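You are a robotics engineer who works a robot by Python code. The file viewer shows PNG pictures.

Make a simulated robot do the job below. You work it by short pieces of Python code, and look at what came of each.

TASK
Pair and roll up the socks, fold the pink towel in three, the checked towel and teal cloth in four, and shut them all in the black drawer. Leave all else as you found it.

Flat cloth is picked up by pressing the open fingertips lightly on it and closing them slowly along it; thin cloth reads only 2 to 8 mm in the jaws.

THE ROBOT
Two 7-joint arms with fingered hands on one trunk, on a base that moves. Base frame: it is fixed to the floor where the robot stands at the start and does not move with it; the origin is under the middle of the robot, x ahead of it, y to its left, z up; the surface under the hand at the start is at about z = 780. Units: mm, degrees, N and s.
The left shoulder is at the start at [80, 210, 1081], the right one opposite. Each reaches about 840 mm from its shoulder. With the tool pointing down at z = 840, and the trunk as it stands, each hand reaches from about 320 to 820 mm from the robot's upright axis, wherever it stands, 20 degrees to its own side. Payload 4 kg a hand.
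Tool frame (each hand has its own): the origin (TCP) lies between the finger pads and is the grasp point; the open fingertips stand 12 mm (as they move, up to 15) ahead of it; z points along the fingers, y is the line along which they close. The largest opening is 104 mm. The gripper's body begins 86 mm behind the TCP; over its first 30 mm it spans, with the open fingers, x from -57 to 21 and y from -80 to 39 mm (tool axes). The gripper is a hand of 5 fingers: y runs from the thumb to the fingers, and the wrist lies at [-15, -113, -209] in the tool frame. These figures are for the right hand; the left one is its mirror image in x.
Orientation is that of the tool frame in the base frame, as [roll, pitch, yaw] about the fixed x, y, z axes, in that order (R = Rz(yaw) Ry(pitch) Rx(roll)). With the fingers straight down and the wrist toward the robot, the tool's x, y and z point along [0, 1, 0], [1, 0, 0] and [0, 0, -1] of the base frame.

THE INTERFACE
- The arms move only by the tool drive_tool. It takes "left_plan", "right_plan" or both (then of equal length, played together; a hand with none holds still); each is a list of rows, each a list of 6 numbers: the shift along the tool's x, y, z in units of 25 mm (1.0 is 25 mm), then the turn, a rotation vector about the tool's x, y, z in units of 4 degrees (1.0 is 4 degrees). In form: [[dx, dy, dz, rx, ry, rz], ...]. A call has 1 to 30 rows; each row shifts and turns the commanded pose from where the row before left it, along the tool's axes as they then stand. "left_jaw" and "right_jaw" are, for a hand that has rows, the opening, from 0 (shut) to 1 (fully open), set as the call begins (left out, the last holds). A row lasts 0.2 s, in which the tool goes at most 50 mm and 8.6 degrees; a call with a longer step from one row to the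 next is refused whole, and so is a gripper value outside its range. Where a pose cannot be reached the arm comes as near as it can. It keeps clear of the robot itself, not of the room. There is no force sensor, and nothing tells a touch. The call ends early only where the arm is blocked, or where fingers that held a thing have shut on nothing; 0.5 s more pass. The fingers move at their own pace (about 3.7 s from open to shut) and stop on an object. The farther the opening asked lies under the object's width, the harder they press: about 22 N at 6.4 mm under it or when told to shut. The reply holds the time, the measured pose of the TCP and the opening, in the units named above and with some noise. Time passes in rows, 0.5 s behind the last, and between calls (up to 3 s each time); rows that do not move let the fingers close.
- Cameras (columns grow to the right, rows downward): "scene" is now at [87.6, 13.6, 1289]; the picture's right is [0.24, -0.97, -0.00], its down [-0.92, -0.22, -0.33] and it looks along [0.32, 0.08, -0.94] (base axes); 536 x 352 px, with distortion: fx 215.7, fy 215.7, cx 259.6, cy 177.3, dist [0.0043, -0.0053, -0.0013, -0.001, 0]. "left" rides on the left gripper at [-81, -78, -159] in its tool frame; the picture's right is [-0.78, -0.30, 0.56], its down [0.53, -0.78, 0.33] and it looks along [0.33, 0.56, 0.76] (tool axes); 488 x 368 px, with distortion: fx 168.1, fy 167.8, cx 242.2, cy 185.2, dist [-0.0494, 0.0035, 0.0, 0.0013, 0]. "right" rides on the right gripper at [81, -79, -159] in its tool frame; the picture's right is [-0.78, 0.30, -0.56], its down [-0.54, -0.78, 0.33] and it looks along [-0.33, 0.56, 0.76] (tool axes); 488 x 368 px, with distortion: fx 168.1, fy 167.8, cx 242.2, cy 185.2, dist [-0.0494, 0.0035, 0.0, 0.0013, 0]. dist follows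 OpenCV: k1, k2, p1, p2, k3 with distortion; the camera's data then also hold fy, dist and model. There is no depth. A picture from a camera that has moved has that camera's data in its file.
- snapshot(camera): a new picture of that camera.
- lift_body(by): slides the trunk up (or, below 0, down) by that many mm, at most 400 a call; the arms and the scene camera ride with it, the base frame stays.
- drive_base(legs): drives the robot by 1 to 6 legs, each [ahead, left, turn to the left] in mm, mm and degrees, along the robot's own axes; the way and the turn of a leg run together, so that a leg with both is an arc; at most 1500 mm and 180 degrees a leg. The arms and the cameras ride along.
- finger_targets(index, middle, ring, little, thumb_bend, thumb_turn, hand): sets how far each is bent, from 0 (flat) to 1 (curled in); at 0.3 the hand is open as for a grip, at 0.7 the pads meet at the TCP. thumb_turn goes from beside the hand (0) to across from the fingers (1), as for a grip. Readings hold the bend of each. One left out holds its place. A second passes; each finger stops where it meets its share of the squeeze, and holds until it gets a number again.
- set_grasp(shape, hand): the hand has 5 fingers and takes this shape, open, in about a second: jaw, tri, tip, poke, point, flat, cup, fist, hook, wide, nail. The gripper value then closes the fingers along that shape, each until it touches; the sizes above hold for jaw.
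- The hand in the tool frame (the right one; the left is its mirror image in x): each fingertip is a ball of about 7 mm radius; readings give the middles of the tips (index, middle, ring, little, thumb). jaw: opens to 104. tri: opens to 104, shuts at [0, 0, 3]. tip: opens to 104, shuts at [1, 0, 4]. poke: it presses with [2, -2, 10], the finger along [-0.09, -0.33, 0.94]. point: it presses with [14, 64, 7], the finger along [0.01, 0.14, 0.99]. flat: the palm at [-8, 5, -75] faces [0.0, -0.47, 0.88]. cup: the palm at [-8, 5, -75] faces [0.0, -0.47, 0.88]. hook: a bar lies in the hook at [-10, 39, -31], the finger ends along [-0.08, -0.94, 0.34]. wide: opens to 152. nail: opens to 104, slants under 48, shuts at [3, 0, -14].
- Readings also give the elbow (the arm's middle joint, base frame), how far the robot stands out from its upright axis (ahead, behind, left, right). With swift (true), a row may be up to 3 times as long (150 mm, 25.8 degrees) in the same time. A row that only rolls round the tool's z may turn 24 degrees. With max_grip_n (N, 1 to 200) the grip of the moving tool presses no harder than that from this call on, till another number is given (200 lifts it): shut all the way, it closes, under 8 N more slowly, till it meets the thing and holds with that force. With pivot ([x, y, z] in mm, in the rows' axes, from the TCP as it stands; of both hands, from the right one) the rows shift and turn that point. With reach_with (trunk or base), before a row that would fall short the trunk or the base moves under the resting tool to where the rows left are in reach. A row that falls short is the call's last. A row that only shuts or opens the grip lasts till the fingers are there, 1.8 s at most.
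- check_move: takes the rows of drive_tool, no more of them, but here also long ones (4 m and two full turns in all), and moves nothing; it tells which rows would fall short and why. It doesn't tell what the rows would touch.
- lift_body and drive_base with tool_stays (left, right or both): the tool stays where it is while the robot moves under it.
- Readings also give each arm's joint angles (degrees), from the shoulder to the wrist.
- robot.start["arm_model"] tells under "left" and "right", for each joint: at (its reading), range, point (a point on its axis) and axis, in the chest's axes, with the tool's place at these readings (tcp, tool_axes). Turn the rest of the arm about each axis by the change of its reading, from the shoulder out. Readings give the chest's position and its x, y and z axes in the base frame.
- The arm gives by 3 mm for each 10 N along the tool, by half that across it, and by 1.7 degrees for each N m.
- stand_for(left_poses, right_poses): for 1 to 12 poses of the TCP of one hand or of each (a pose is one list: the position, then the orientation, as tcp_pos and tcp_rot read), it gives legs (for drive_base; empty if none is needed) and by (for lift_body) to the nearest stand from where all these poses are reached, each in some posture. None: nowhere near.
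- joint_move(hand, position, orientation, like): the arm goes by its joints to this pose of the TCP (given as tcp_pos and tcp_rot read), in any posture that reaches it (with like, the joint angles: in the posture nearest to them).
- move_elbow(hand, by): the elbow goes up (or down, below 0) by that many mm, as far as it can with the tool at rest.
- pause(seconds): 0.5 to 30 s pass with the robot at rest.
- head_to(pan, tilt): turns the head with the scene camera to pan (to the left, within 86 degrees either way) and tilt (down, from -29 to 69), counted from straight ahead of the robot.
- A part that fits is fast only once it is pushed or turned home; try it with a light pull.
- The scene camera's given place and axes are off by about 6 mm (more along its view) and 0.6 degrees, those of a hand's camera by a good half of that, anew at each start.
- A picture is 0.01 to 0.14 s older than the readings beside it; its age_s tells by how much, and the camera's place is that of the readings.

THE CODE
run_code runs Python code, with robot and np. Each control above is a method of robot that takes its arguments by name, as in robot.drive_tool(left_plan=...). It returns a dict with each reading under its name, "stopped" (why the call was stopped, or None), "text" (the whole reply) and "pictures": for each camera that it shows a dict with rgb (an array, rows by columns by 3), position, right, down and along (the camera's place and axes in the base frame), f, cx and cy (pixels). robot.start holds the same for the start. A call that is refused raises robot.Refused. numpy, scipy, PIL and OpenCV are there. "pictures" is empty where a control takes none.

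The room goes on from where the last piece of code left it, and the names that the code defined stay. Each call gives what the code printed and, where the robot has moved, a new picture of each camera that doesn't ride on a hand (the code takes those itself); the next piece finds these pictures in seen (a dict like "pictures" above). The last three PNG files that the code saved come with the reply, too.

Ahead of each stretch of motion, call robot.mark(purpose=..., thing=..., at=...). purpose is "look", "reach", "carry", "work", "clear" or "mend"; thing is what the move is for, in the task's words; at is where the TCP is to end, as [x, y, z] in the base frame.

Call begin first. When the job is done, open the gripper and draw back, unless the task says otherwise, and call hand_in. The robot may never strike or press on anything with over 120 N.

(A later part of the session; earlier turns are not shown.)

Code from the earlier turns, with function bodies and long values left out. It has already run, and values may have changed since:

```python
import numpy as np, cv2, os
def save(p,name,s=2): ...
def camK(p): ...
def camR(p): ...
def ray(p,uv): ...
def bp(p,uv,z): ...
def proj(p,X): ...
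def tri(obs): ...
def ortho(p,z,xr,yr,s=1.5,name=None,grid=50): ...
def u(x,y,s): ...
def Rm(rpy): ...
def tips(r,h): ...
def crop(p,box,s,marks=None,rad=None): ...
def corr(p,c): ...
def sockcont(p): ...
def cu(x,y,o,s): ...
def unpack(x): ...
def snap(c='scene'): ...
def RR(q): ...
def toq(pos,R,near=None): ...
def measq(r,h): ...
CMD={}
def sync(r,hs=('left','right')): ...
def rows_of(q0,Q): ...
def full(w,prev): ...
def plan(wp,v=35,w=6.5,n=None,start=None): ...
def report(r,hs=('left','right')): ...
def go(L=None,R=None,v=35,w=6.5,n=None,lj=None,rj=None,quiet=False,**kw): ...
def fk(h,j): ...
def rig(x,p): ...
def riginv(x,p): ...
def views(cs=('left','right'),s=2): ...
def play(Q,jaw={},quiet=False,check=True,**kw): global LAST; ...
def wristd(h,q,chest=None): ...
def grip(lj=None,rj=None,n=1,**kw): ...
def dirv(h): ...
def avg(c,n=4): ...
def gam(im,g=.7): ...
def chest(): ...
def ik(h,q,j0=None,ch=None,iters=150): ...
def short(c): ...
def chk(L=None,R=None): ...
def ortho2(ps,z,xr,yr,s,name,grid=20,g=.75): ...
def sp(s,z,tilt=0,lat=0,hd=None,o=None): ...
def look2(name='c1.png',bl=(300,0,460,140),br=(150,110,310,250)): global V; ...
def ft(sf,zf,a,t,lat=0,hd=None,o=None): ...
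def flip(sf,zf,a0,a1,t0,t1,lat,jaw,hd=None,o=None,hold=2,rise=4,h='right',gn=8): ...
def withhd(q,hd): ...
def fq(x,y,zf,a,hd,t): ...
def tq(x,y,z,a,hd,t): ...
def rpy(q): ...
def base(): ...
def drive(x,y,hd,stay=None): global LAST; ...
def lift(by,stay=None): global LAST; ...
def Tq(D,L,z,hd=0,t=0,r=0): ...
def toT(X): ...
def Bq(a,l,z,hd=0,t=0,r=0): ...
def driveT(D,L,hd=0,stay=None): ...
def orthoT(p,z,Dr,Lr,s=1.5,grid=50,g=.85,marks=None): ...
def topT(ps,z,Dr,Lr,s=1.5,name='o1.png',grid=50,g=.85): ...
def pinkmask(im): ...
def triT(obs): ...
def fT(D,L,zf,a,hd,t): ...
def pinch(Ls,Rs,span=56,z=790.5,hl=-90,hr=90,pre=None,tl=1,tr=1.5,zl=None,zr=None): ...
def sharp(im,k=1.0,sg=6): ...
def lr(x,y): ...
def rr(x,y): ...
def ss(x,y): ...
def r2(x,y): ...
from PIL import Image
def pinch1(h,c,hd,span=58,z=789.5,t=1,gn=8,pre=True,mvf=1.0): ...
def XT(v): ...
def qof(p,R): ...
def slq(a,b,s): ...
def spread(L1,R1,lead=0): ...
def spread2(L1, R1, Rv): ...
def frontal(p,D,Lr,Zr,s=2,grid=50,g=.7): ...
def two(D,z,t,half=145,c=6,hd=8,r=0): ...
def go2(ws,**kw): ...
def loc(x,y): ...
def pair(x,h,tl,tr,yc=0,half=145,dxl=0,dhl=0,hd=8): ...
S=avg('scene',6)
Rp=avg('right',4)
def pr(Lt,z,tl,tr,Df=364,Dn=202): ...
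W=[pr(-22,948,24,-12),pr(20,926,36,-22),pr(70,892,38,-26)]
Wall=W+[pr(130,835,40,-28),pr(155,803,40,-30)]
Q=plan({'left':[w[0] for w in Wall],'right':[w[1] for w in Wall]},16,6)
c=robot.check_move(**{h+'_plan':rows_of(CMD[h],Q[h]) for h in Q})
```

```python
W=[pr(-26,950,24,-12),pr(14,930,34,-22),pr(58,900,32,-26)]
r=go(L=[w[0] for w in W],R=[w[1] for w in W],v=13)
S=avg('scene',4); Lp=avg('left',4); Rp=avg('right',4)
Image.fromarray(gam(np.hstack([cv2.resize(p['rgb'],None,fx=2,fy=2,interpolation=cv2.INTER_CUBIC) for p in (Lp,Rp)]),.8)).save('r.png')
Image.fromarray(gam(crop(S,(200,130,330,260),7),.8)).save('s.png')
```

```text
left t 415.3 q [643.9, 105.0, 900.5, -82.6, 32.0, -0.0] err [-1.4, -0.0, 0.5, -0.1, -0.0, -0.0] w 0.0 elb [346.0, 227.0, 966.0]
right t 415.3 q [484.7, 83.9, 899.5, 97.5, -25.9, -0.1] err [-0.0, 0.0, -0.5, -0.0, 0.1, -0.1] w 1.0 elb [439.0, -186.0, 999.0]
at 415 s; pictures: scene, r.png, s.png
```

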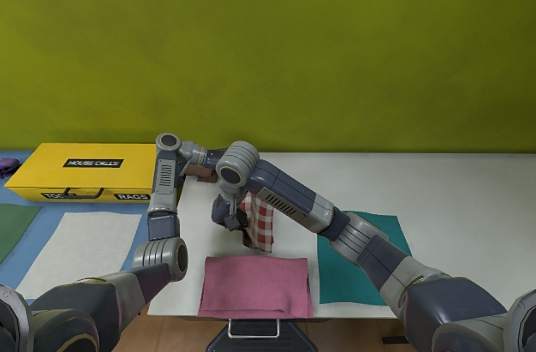

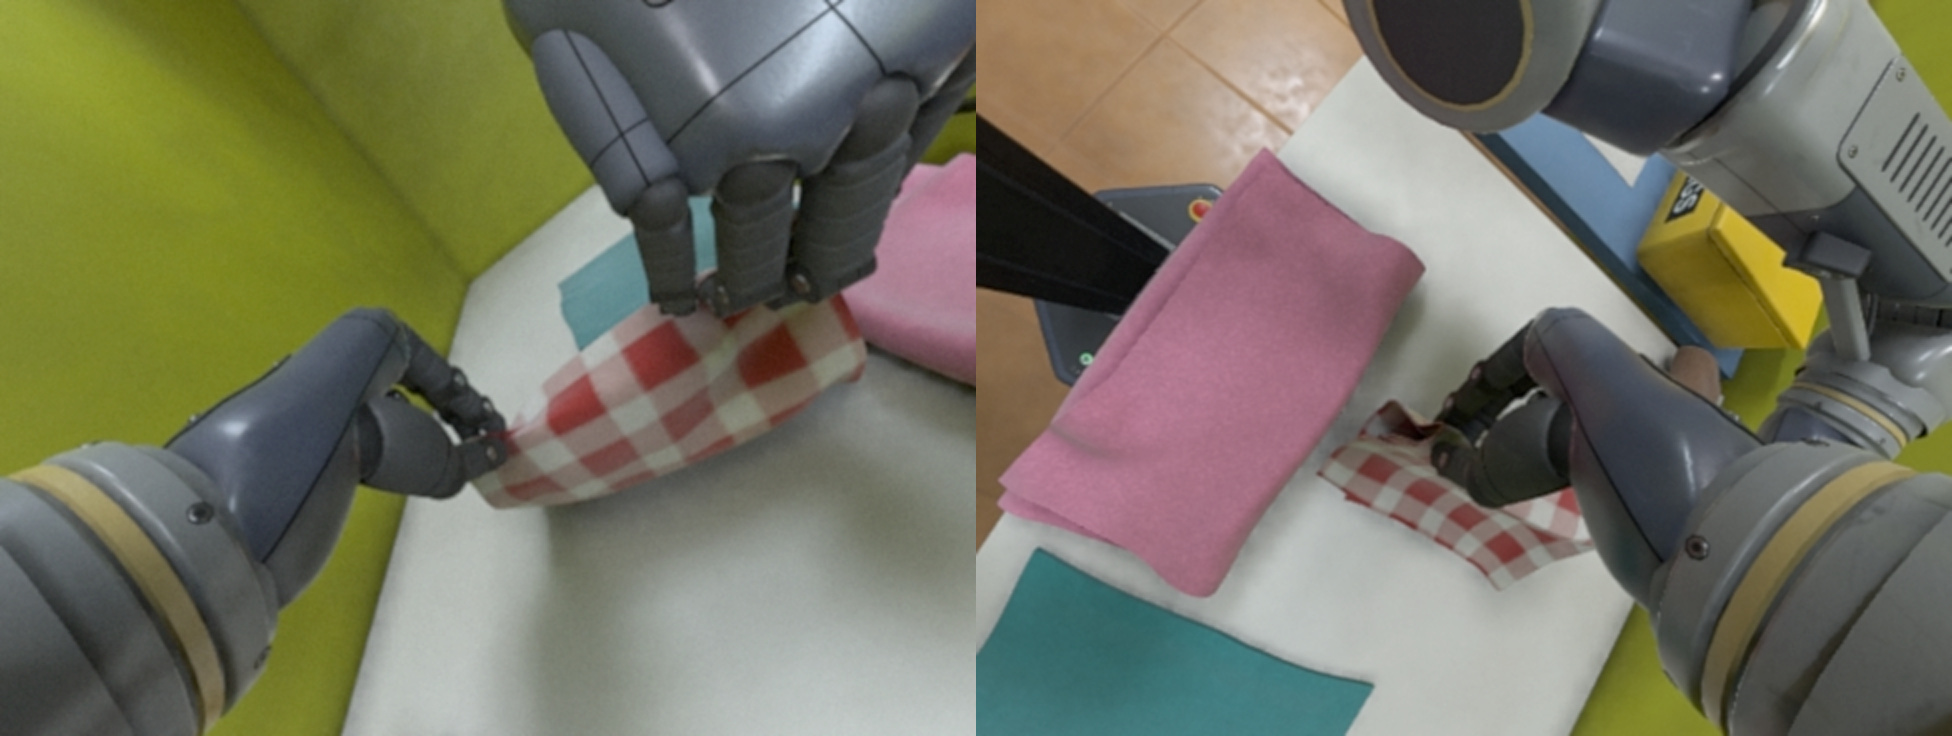

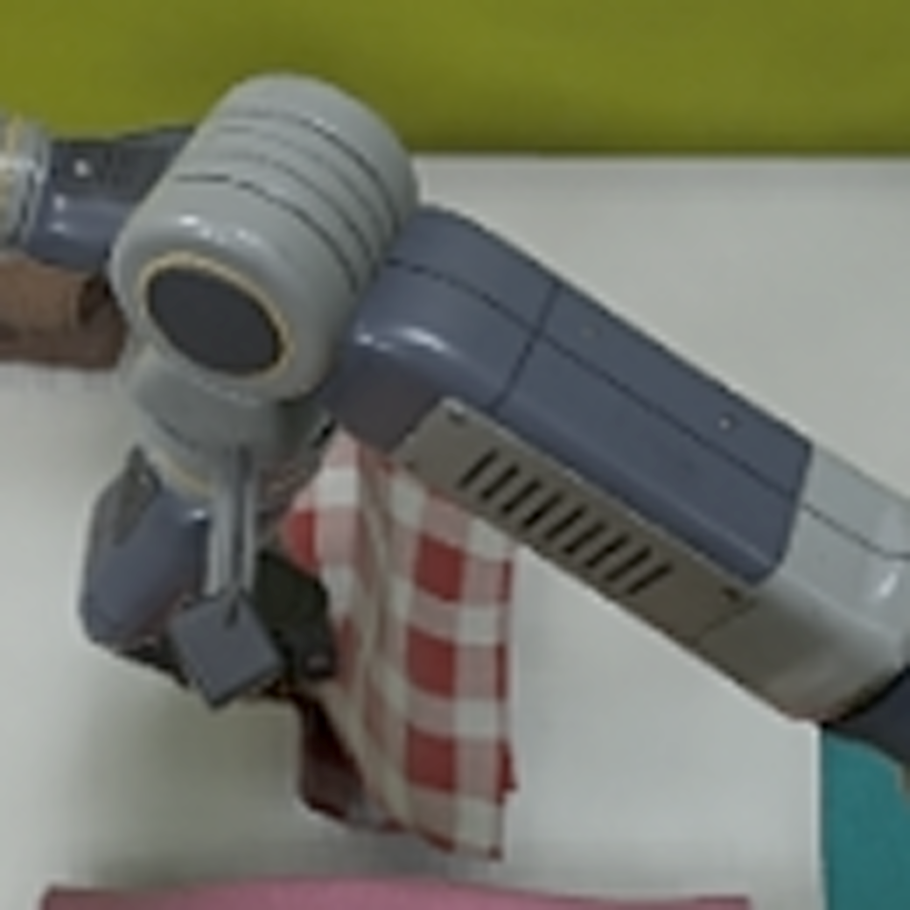

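```python
W=[pr(98,865,28,-28),pr(125,830,23,-30),pr(142,805,20,-30)]
r=go(L=[w[0] for w in W],R=[w[1] for w in W],v=14)
S=avg('scene',4); Lp=avg('left',4); Rp=avg('right',4)
Image.fromarray(gam(np.hstack([cv2.resize(p['rgb'],None,fx=2,fy=2,interpolation=cv2.INTER_CUBIC) for p in (Lp,Rp)]),.8)).save('r.png')
topT([S,Rp],785,(140,440),(-80,200),s=2.6,name='o1.png',grid=50)
```

```text
left t 418.6 q [633.7, 188.3, 805.4, -82.6, 20.3, 0.0] err [-0.7, 0.0, 0.4, -0.1, 0.3, 0.0] w 0.0 elb [343.0, 257.0, 970.0]
right t 418.6 q [474.2, 166.5, 805.3, 97.6, -29.9, 0.0] err [0.5, -0.7, 0.3, 0.1, 0.1, 0.0] w 1.0 elb [426.0, -120.0, 1008.0]
at 419 s; pictures: scene, r.png, o1.png
```

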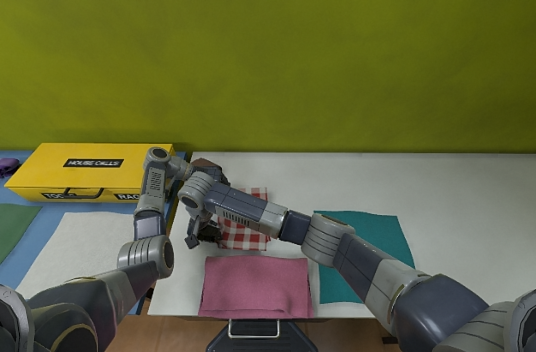

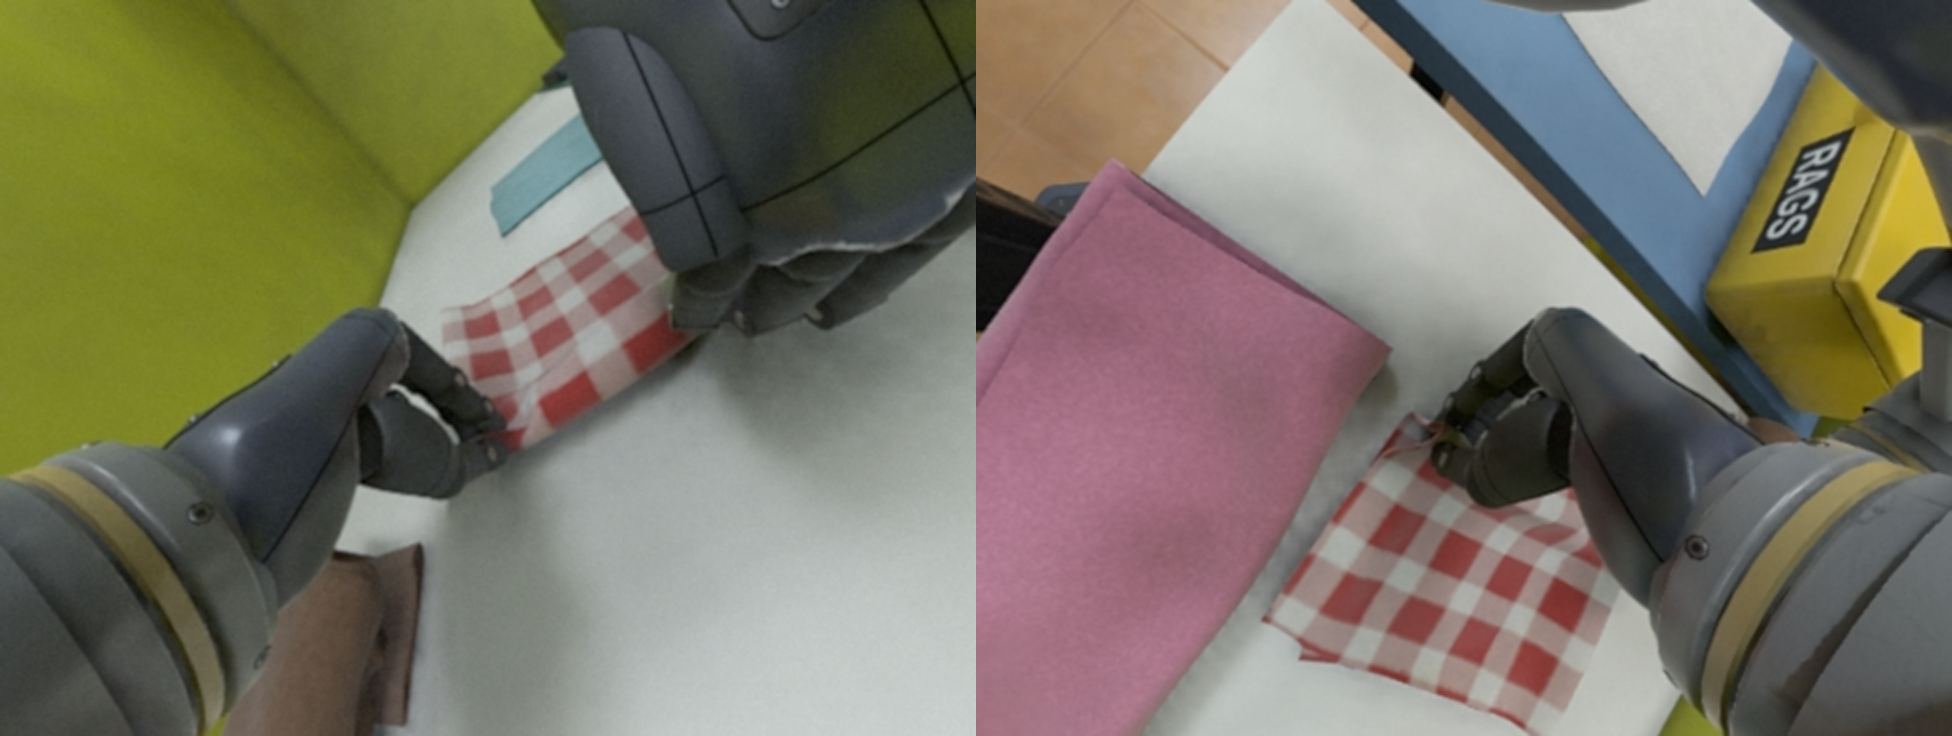

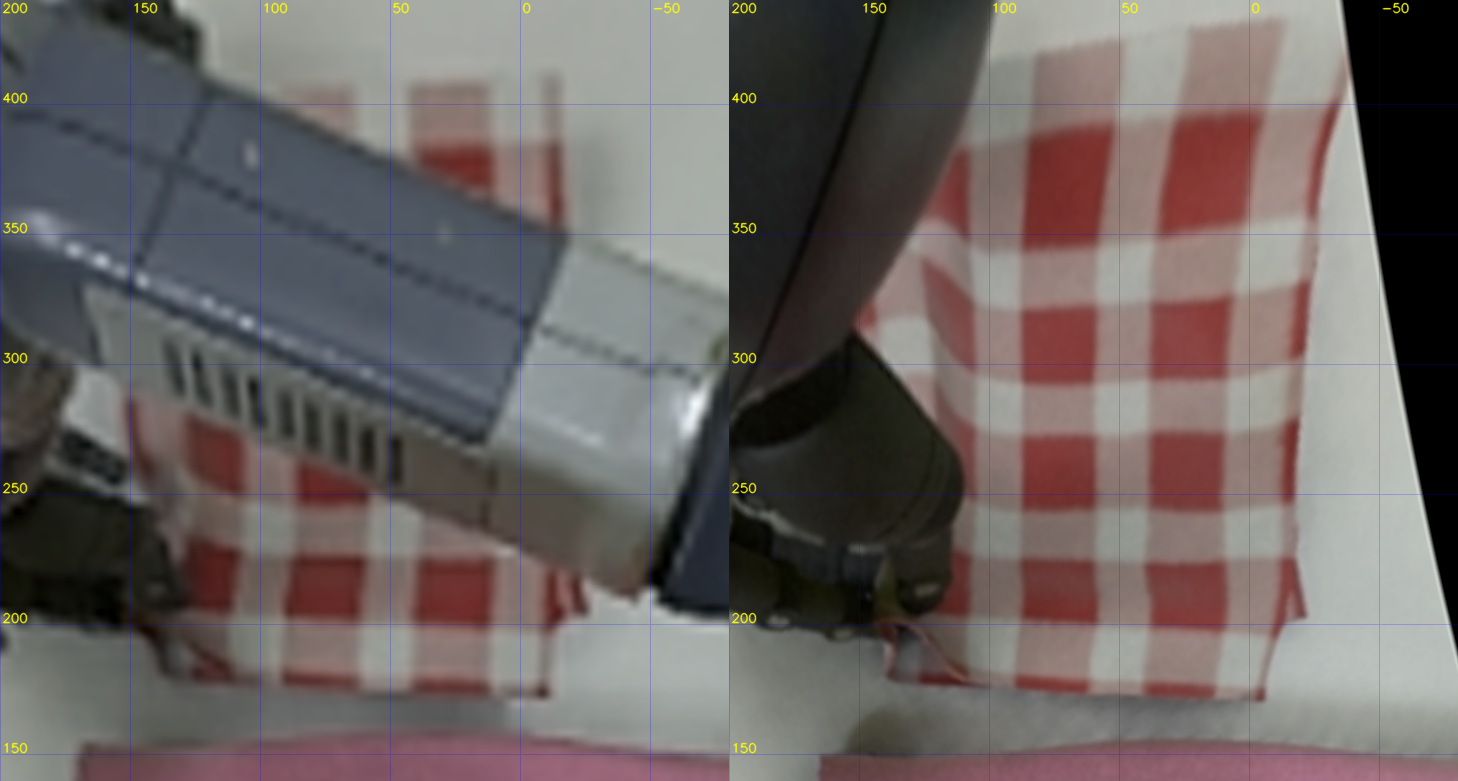

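```python
robot.mark(purpose='clear',thing='checked towel',at=pr(170,880,5,0)[1][:3].round().tolist())
w=pr(158,808,18,-30); r=go(L=w[0],R=w[1],n=6,lj=.26,rj=.26,quiet=True)
W=[pr(176,822,14,-28),pr(178,880,5,-15)]
r=go(L=[w[0] for w in W],R=[w[1] for w in W],v=[12,25],quiet=True)
r=go(L=Tq(300,170,920,-50,10),R=Tq(215,-120,900,70,10),v=38,w=8)
S=avg('scene',6); Lp=avg('left',4); Rp=avg('right',4)
Image.fromarray(gam(np.hstack([cv2.resize(p['rgb'],None,fx=2,fy=2,interpolation=cv2.INTER_CUBIC) for p in (Lp,Rp)]),.8)).save('r.png')
topT([S],785,(140,440),(-80,220),s=3,name='o1.png',grid=50)
```

```text
left t 424.9 q [566.1, 206.5, 920.7, -42.5, 10.0, 0.2] err [-1.1, -1.2, 0.7, -0.0, -0.0, 0.2] w 27.1 elb [250.0, 219.0, 921.0]
right t 424.9 q [520.8, -90.8, 900.5, 77.8, 9.8, -0.1] err [-0.0, 0.1, 0.5, 0.3, -0.2, -0.1] w 26.4 elb [258.0, -252.0, 913.0]
at 425 s; pictures: scene, r.png, o1.png
```

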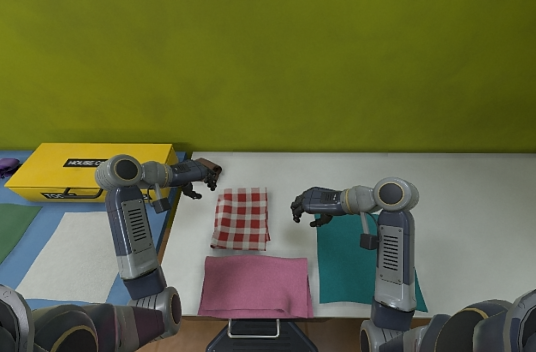

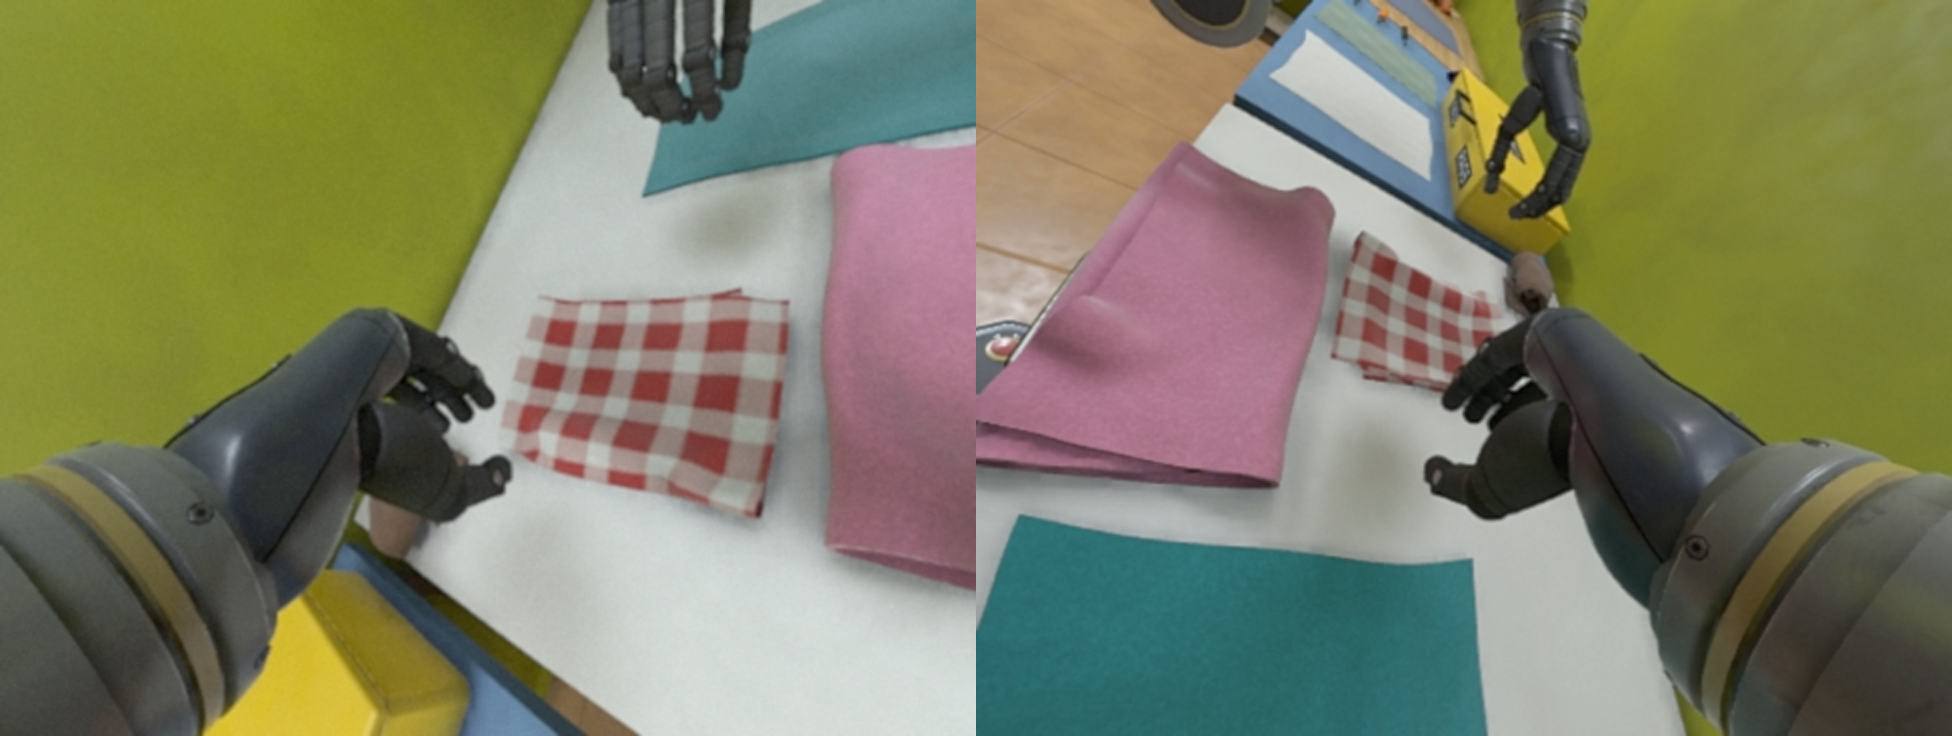

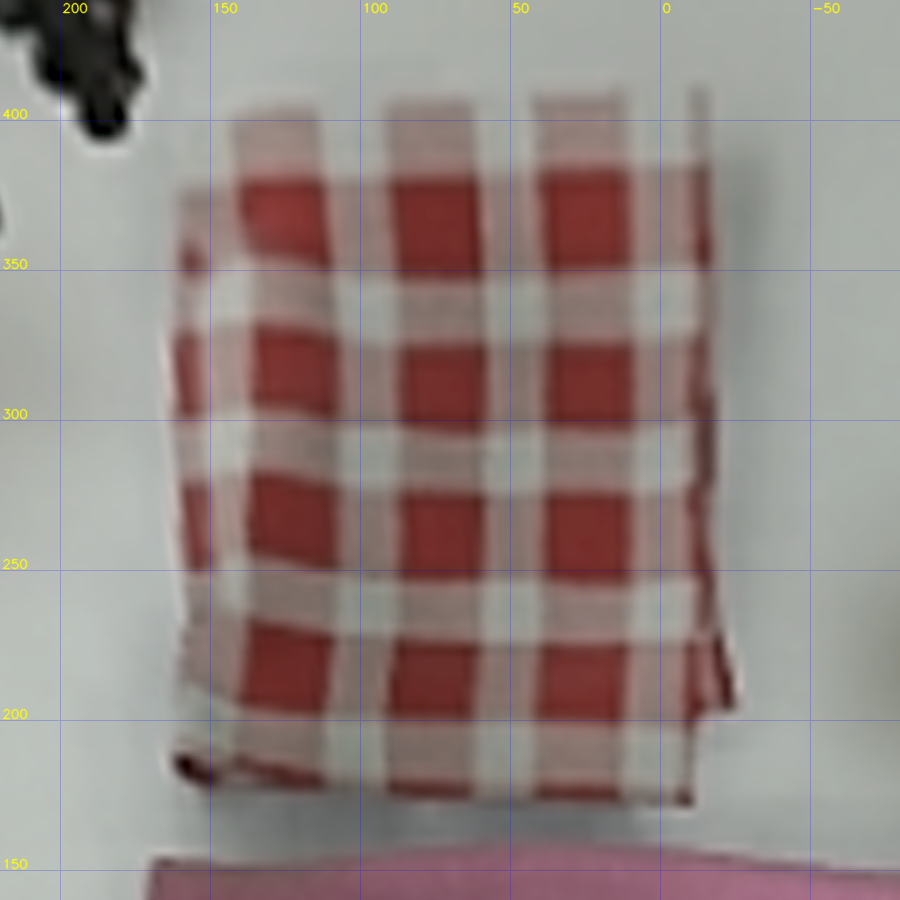

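```python
robot.mark(purpose='reach',thing='teal cloth',at=Tq(150,-428,850)[:3].round().tolist())
r=driveT(-290,-215,0)
print(toT(r['robot x, y, heading'][:2]))
S=avg('scene',8)
topT([S],782,(-30,350),(-500,-110),s=2.6,name='o1.png',grid=50)
```

```text
base [26.5, -251.1, 7.3] chest z 1211.2
left t 427.1 q [474.9, -19.6, 921.2, -42.6, 10.0, 0.3] err [0.0, 0.0, 0.0, 0.0, 0.0, 0.0] w 27.1 elb [159.0, -6.0, 921.1]
right t 427.1 q [429.2, -316.7, 900.8, 77.6, 9.9, -0.1] err [0.0, 0.0, 0.0, 0.0, 0.0, 0.0] w 26.4 elb [166.0, -477.1, 913.0]
[-296.00373756 -214.29710066]
at 427 s; pictures: scene, o1.png
```

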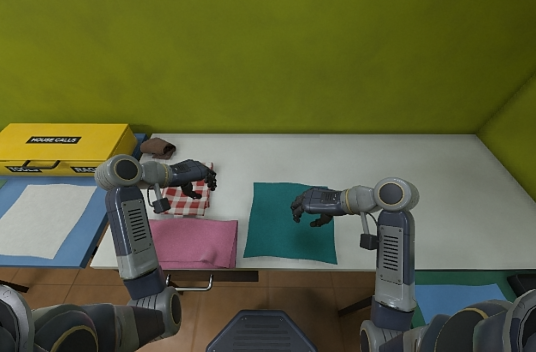

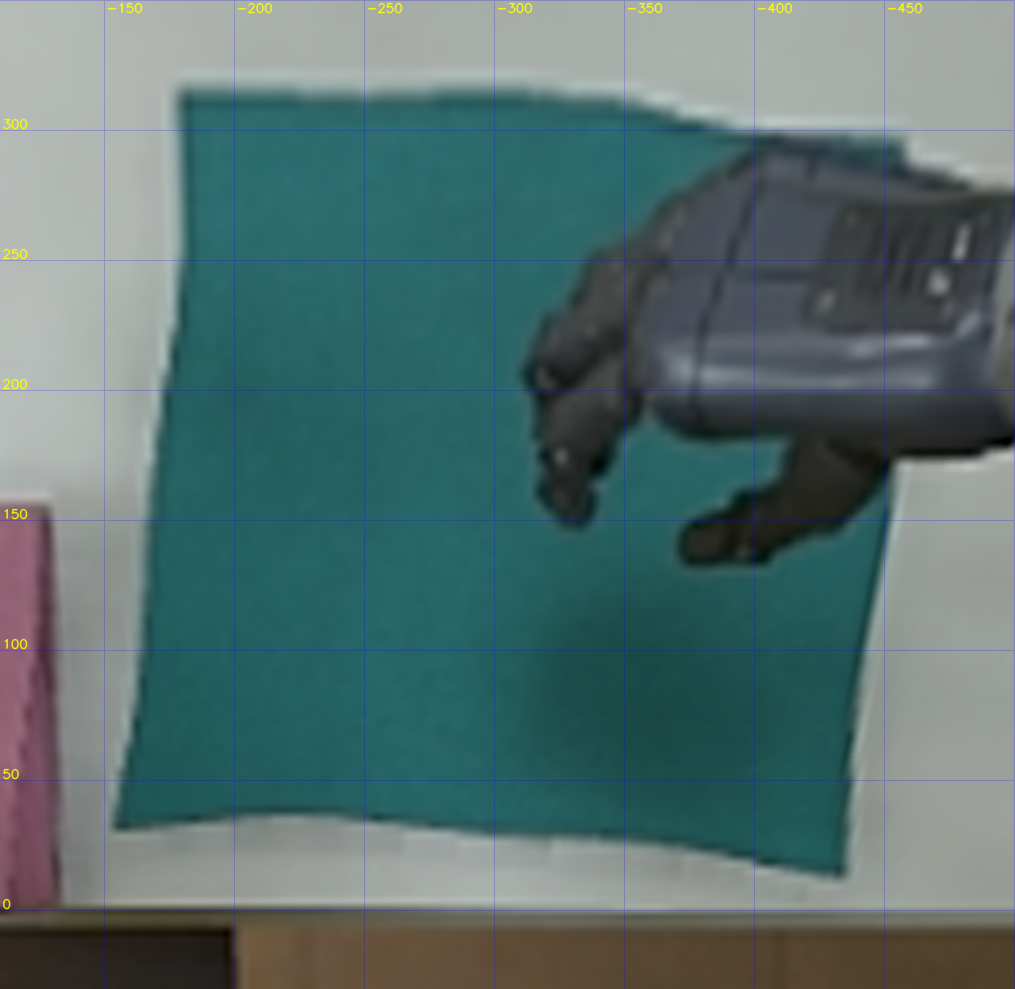

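```python
ha=-4.4
Lw=[Tq(175,-150,870,-18,4),Tq(171.5,-191,818,ha,1),Tq(171.5,-191,790.5,ha,1)]
Rw=[Tq(140,-405,868,22,4),Tq(156,-431,818,ha,1.5),Tq(156,-431,790.5,ha,1.5)]
if chk(L=Lw,R=Rw):
    r=go(L=Lw,R=Rw,v=[32,25,11],w=8,lj=52/104,rj=52/104)
    robot.mark(purpose='work',thing='teal cloth',at=Rw[-1][:3].round().tolist())
    r=grip(0,0,n=8,max_grip_n=8,quiet=True); r=grip(0,0)
    print(r['left_fingertips'],r['right_fingertips'])
    S=avg('scene',3); Lp=avg('left',3); Rp=avg('right',3)
    Image.fromarray(gam(np.hstack([crop(Lp,(190,110,420,340),4),crop(Rp,(70,110,300,340),4)]),.7)).save('r.png')
```

```text
['every row is in reach']
left t 430.5 q [486.6, -167.3, 794.2, 3.1, 1.2, -0.2] err [-0.4, -0.3, 3.7, 0.0, 0.2, -0.2] w 51.2 elb [111.0, -31.0, 912.0]
right t 430.5 q [502.7, -406.8, 795.2, 3.1, 1.7, -0.1] err [-0.2, 0.2, 4.7, 0.0, 0.2, -0.1] w 51.2 elb [96.0, -436.0, 914.0]
left t 434.7 q [486.5, -167.9, 794.4, 3.1, 1.1, -0.2] err [-0.5, -0.9, 3.9, 0.0, 0.1, -0.2] w 0.3 elb [111.0, -31.0, 912.0]
right t 434.7 q [502.7, -406.5, 794.8, 3.2, 1.8, -0.1] err [-0.2, 0.5, 4.3, 0.1, 0.3, -0.1] w 0.3 elb [96.0, -436.0, 914.0]
[[-5.6, 0.7, 4.5], [11.8, 0.8, 3.7], [26.9, -0.5, -0.2], [43.0, 0.9, -12.0], [0.0, -18.3, 2.5]] [[5.4, -2.7, 2.2], [-10.9, -0.4, 3.3], [-27.9, -0.2, 0.6], [-43.3, 2.3, -12.0], [-0.4, -19.7, 3.2]]
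at 435 s; pictures: scene, r.png
```

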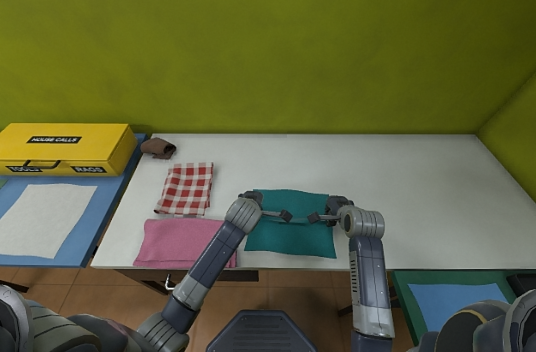

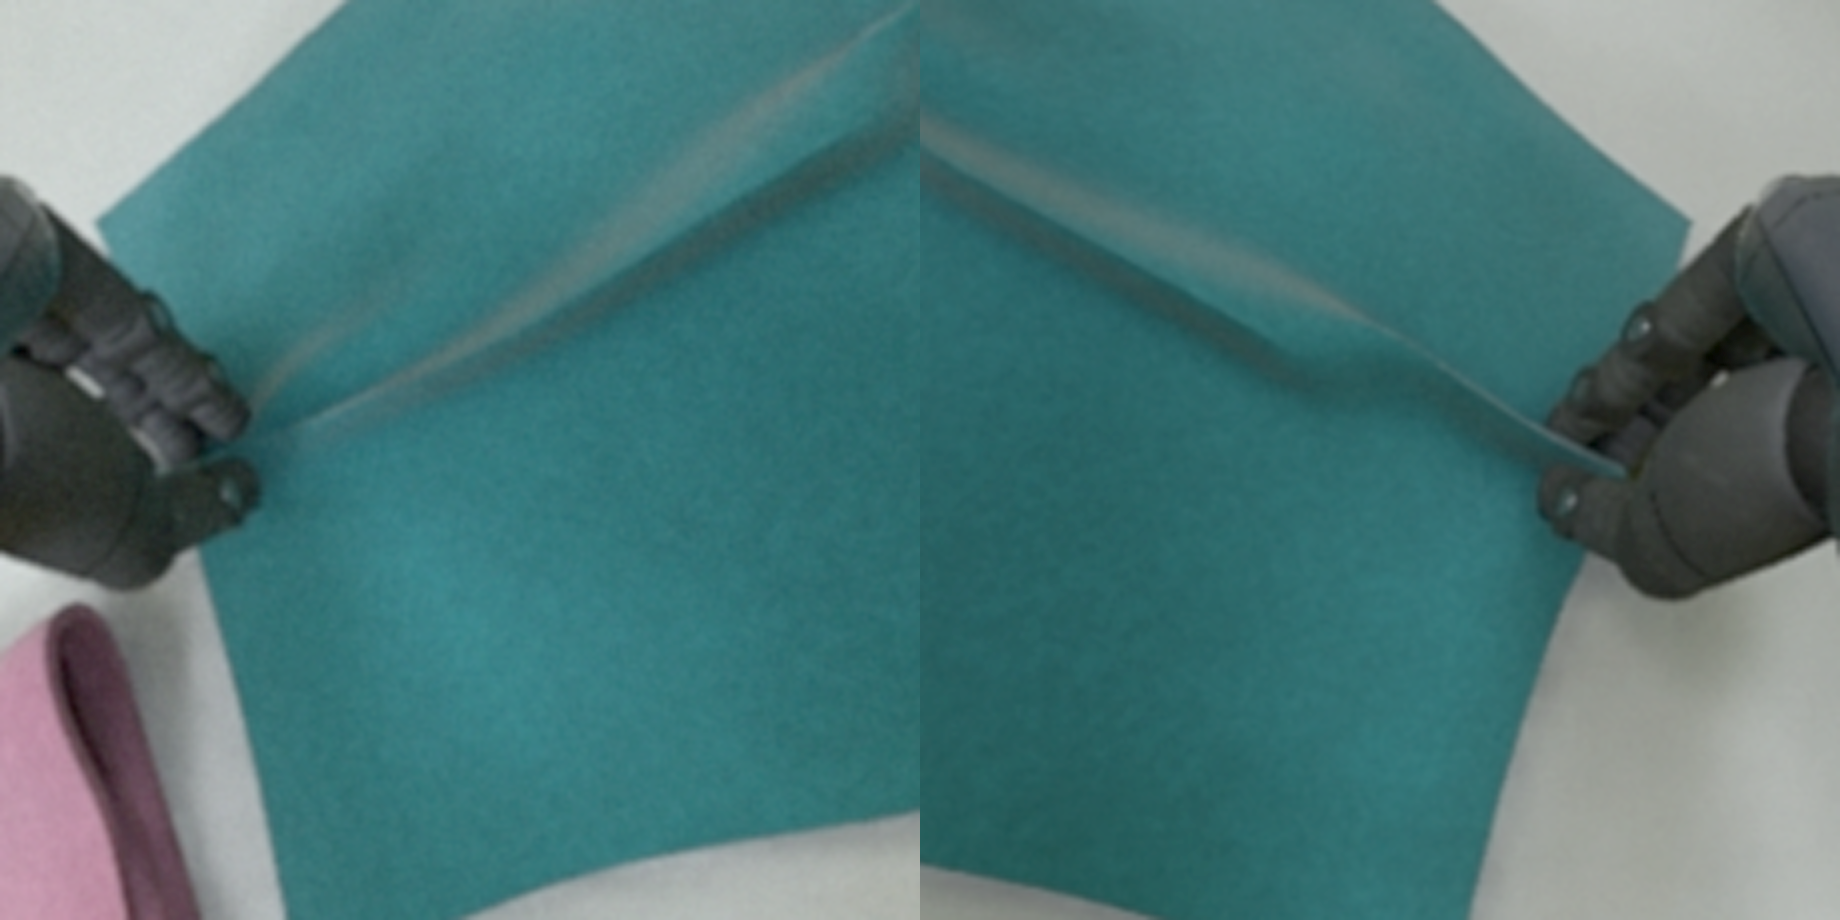

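```python
topT([Lp,Rp],782,(0,340),(-490,-120),s=2.4,name='o1.png',grid=20)
```

```text
at 435 s; pictures: o1.png
```

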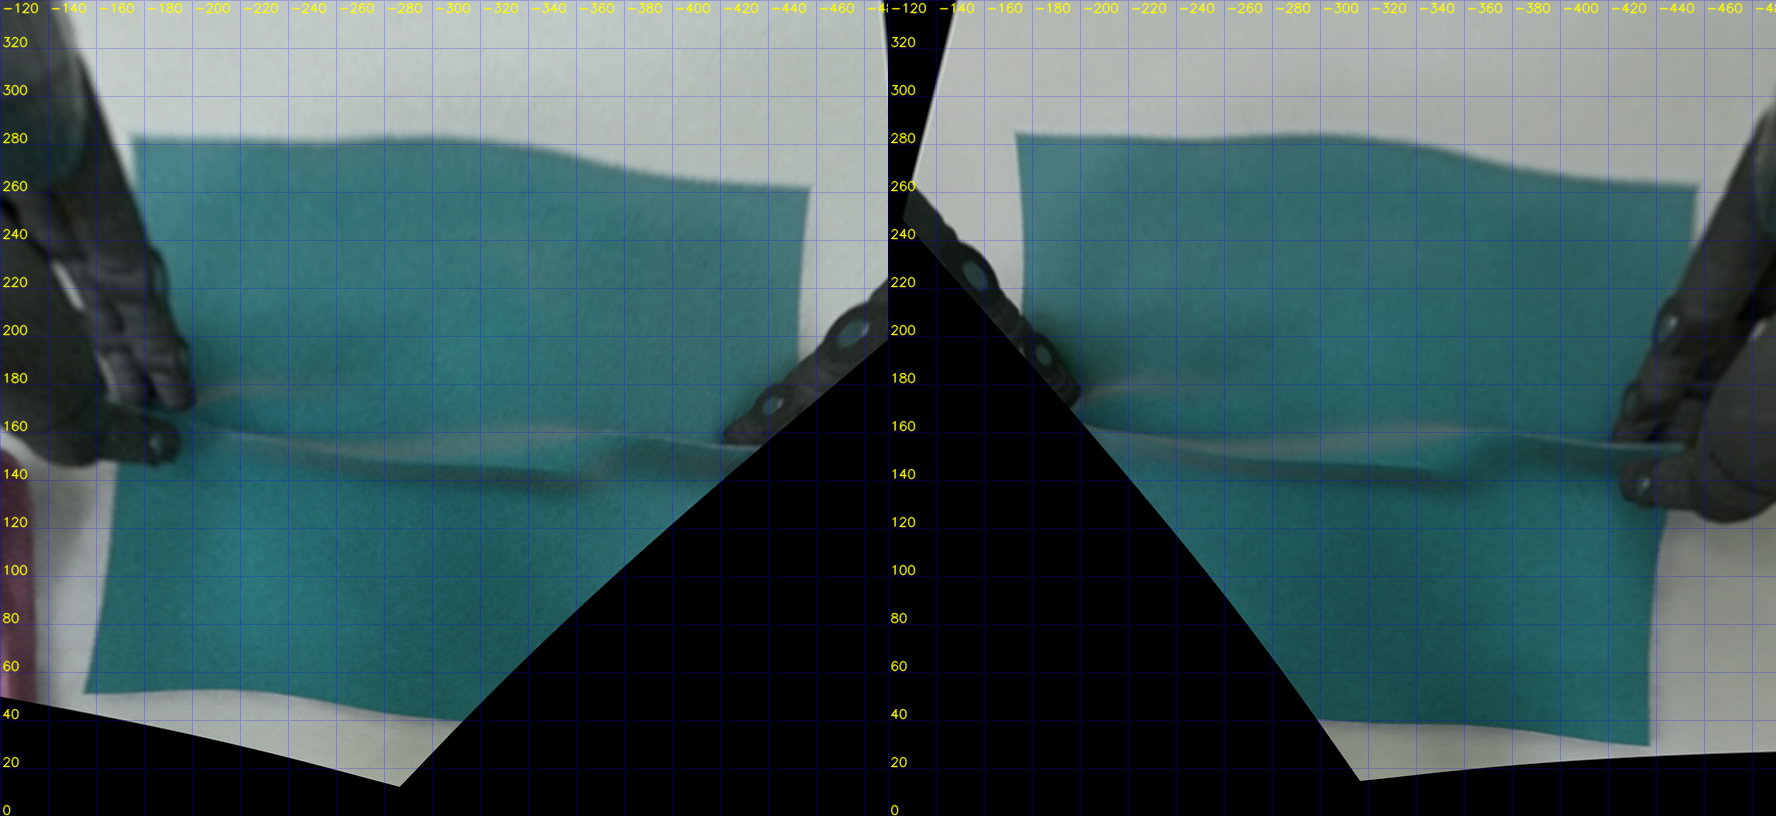

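```python
def tp(D,z,t,c=-311,half=120,ha=0): 
    ctr=np.array([D,c]); v=half*dirv(ha+90)
    return Tq(*(ctr+v),z,ha,t),Tq(*(ctr-v),z,ha,t)
W=[tp(163,850,0,ha=-3),tp(160,935,-12)]
Wall=W+[tp(195,900,-24),tp(235,872,-28),tp(280,832,-30),tp(305,803,-30)]
if chk(L=[w[0] for w in Wall],R=[w[1] for w in Wall]):
    r=go(L=[w[0] for w in W],R=[w[1] for w in W],v=18)
    print(r['left_fingertips'][4],r['right_fingertips'][4])
    for i in range(8): snap('scene')
    S=avg('scene',3); Lp=avg('left',3); Rp=avg('right',3)
    Image.fromarray(gam(np.hstack([cv2.resize(p['rgb'],None,fx=2,fy=2,interpolation=cv2.INTER_CUBIC) for p in (Lp,Rp)]),.7)).save('r.png')
    Image.fromarray(gam(crop(S,(220,140,380,270),7),.7)).save('s.png')
```

```text
['every row is in reach']
left t 437.7 q [476.3, -167.3, 933.5, 7.3, -12.3, 0.0] err [0.7, 1.2, -1.5, -0.2, -0.3, 0.0] w 0.3 elb [223.0, -61.0, 946.0]
right t 437.7 q [507.4, -406.6, 933.5, 7.4, -11.9, -0.1] err [0.5, -0.2, -1.5, -0.1, 0.1, -0.1] w 0.0 elb [253.0, -506.0, 939.0]
[-0.5, -16.6, 2.9] [0.4, -20.0, 3.4]
at 438 s; pictures: scene, r.png, s.png
```

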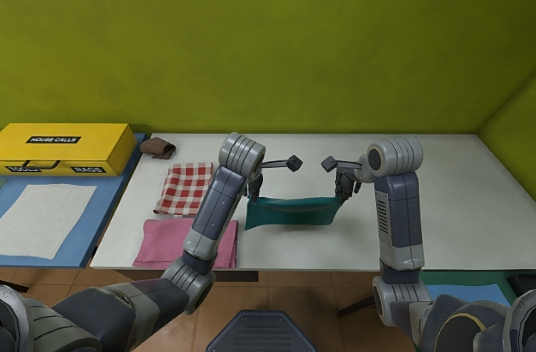

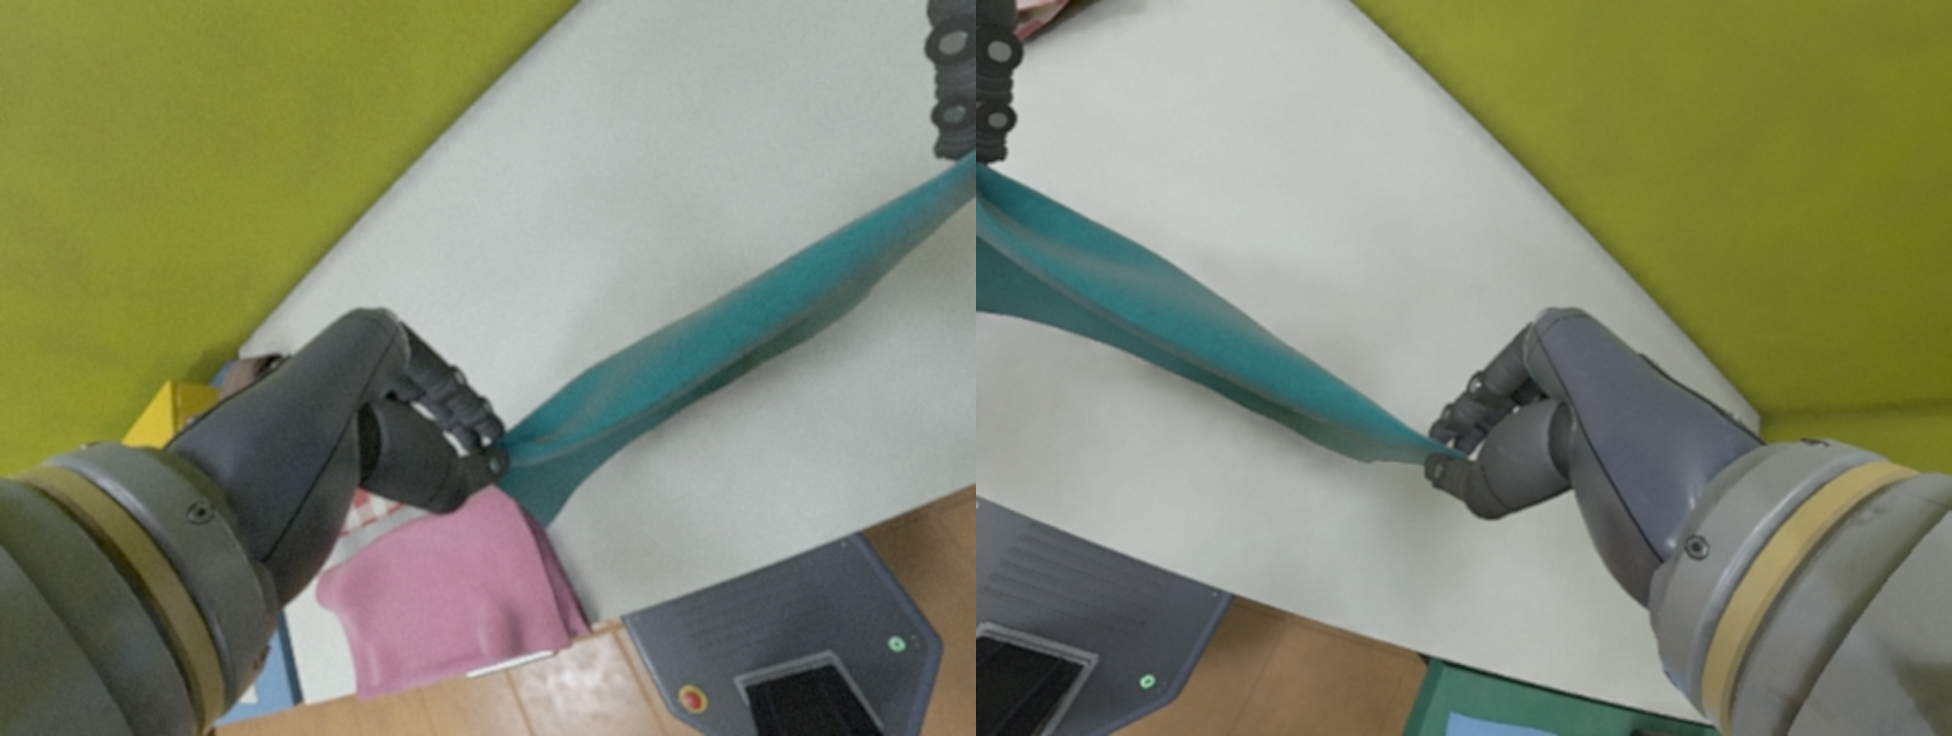

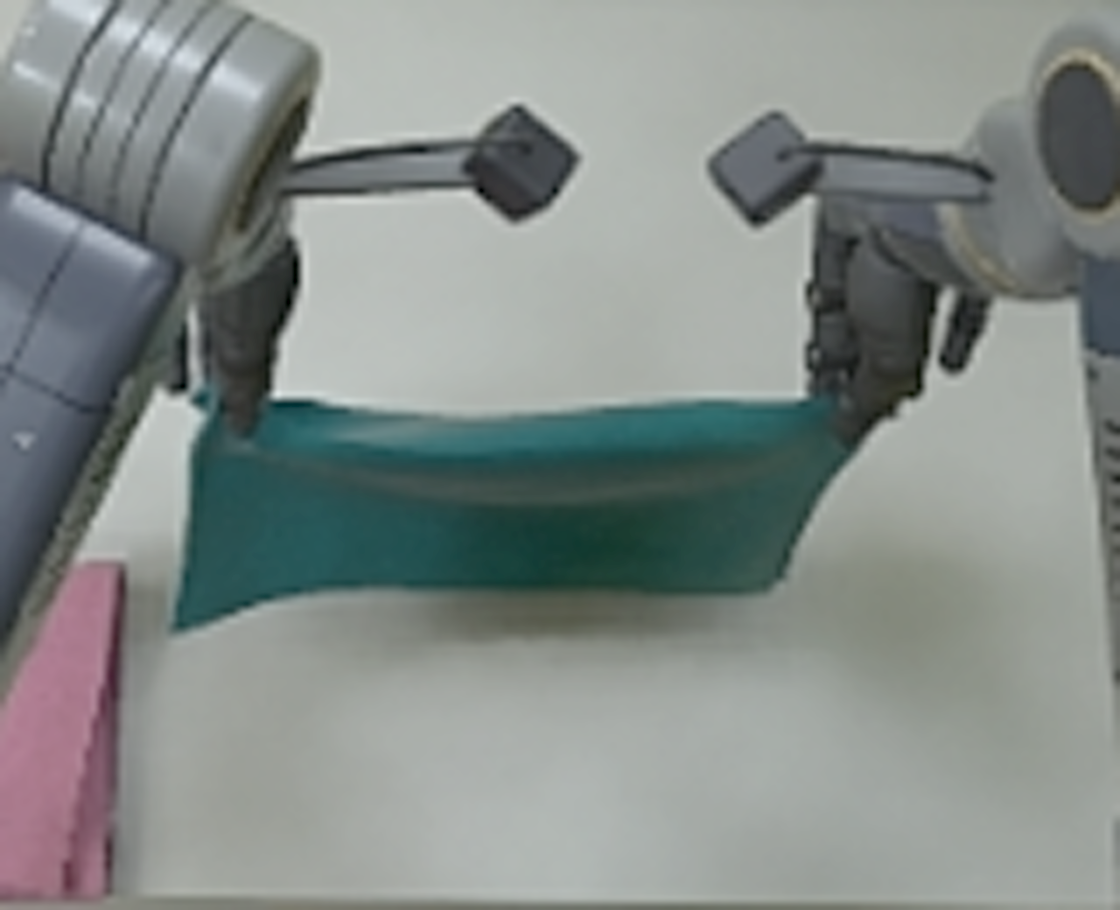

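```python
W=[tp(180,912,-22,half=122),tp(220,892,-27,half=122),tp(258,865,-30,half=122)]
r=go(L=[w[0] for w in W],R=[w[1] for w in W],v=13)
S=avg('scene',3); Lp=avg('left',3); Rp=avg('right',3)
Image.fromarray(gam(np.hstack([cv2.resize(p['rgb'],None,fx=2,fy=2,interpolation=cv2.INTER_CUBIC) for p in (Lp,Rp)]),.7)).save('r.png')
Image.fromarray(gam(crop(S,(220,140,380,270),7),.7)).save('s.png')
```

```text
left t 441.5 q [572.9, -153.2, 863.7, 7.5, -29.9, 0.2] err [0.4, 0.5, -1.3, 0.0, 0.1, 0.2] w 0.3 elb [299.0, -67.0, 1003.0]
right t 441.5 q [605.4, -394.8, 864.6, 7.4, -29.9, 0.0] err [1.1, 0.8, -0.4, -0.1, 0.1, 0.0] w 0.0 elb [343.0, -495.0, 996.0]
at 442 s; pictures: scene, r.png, s.png
```

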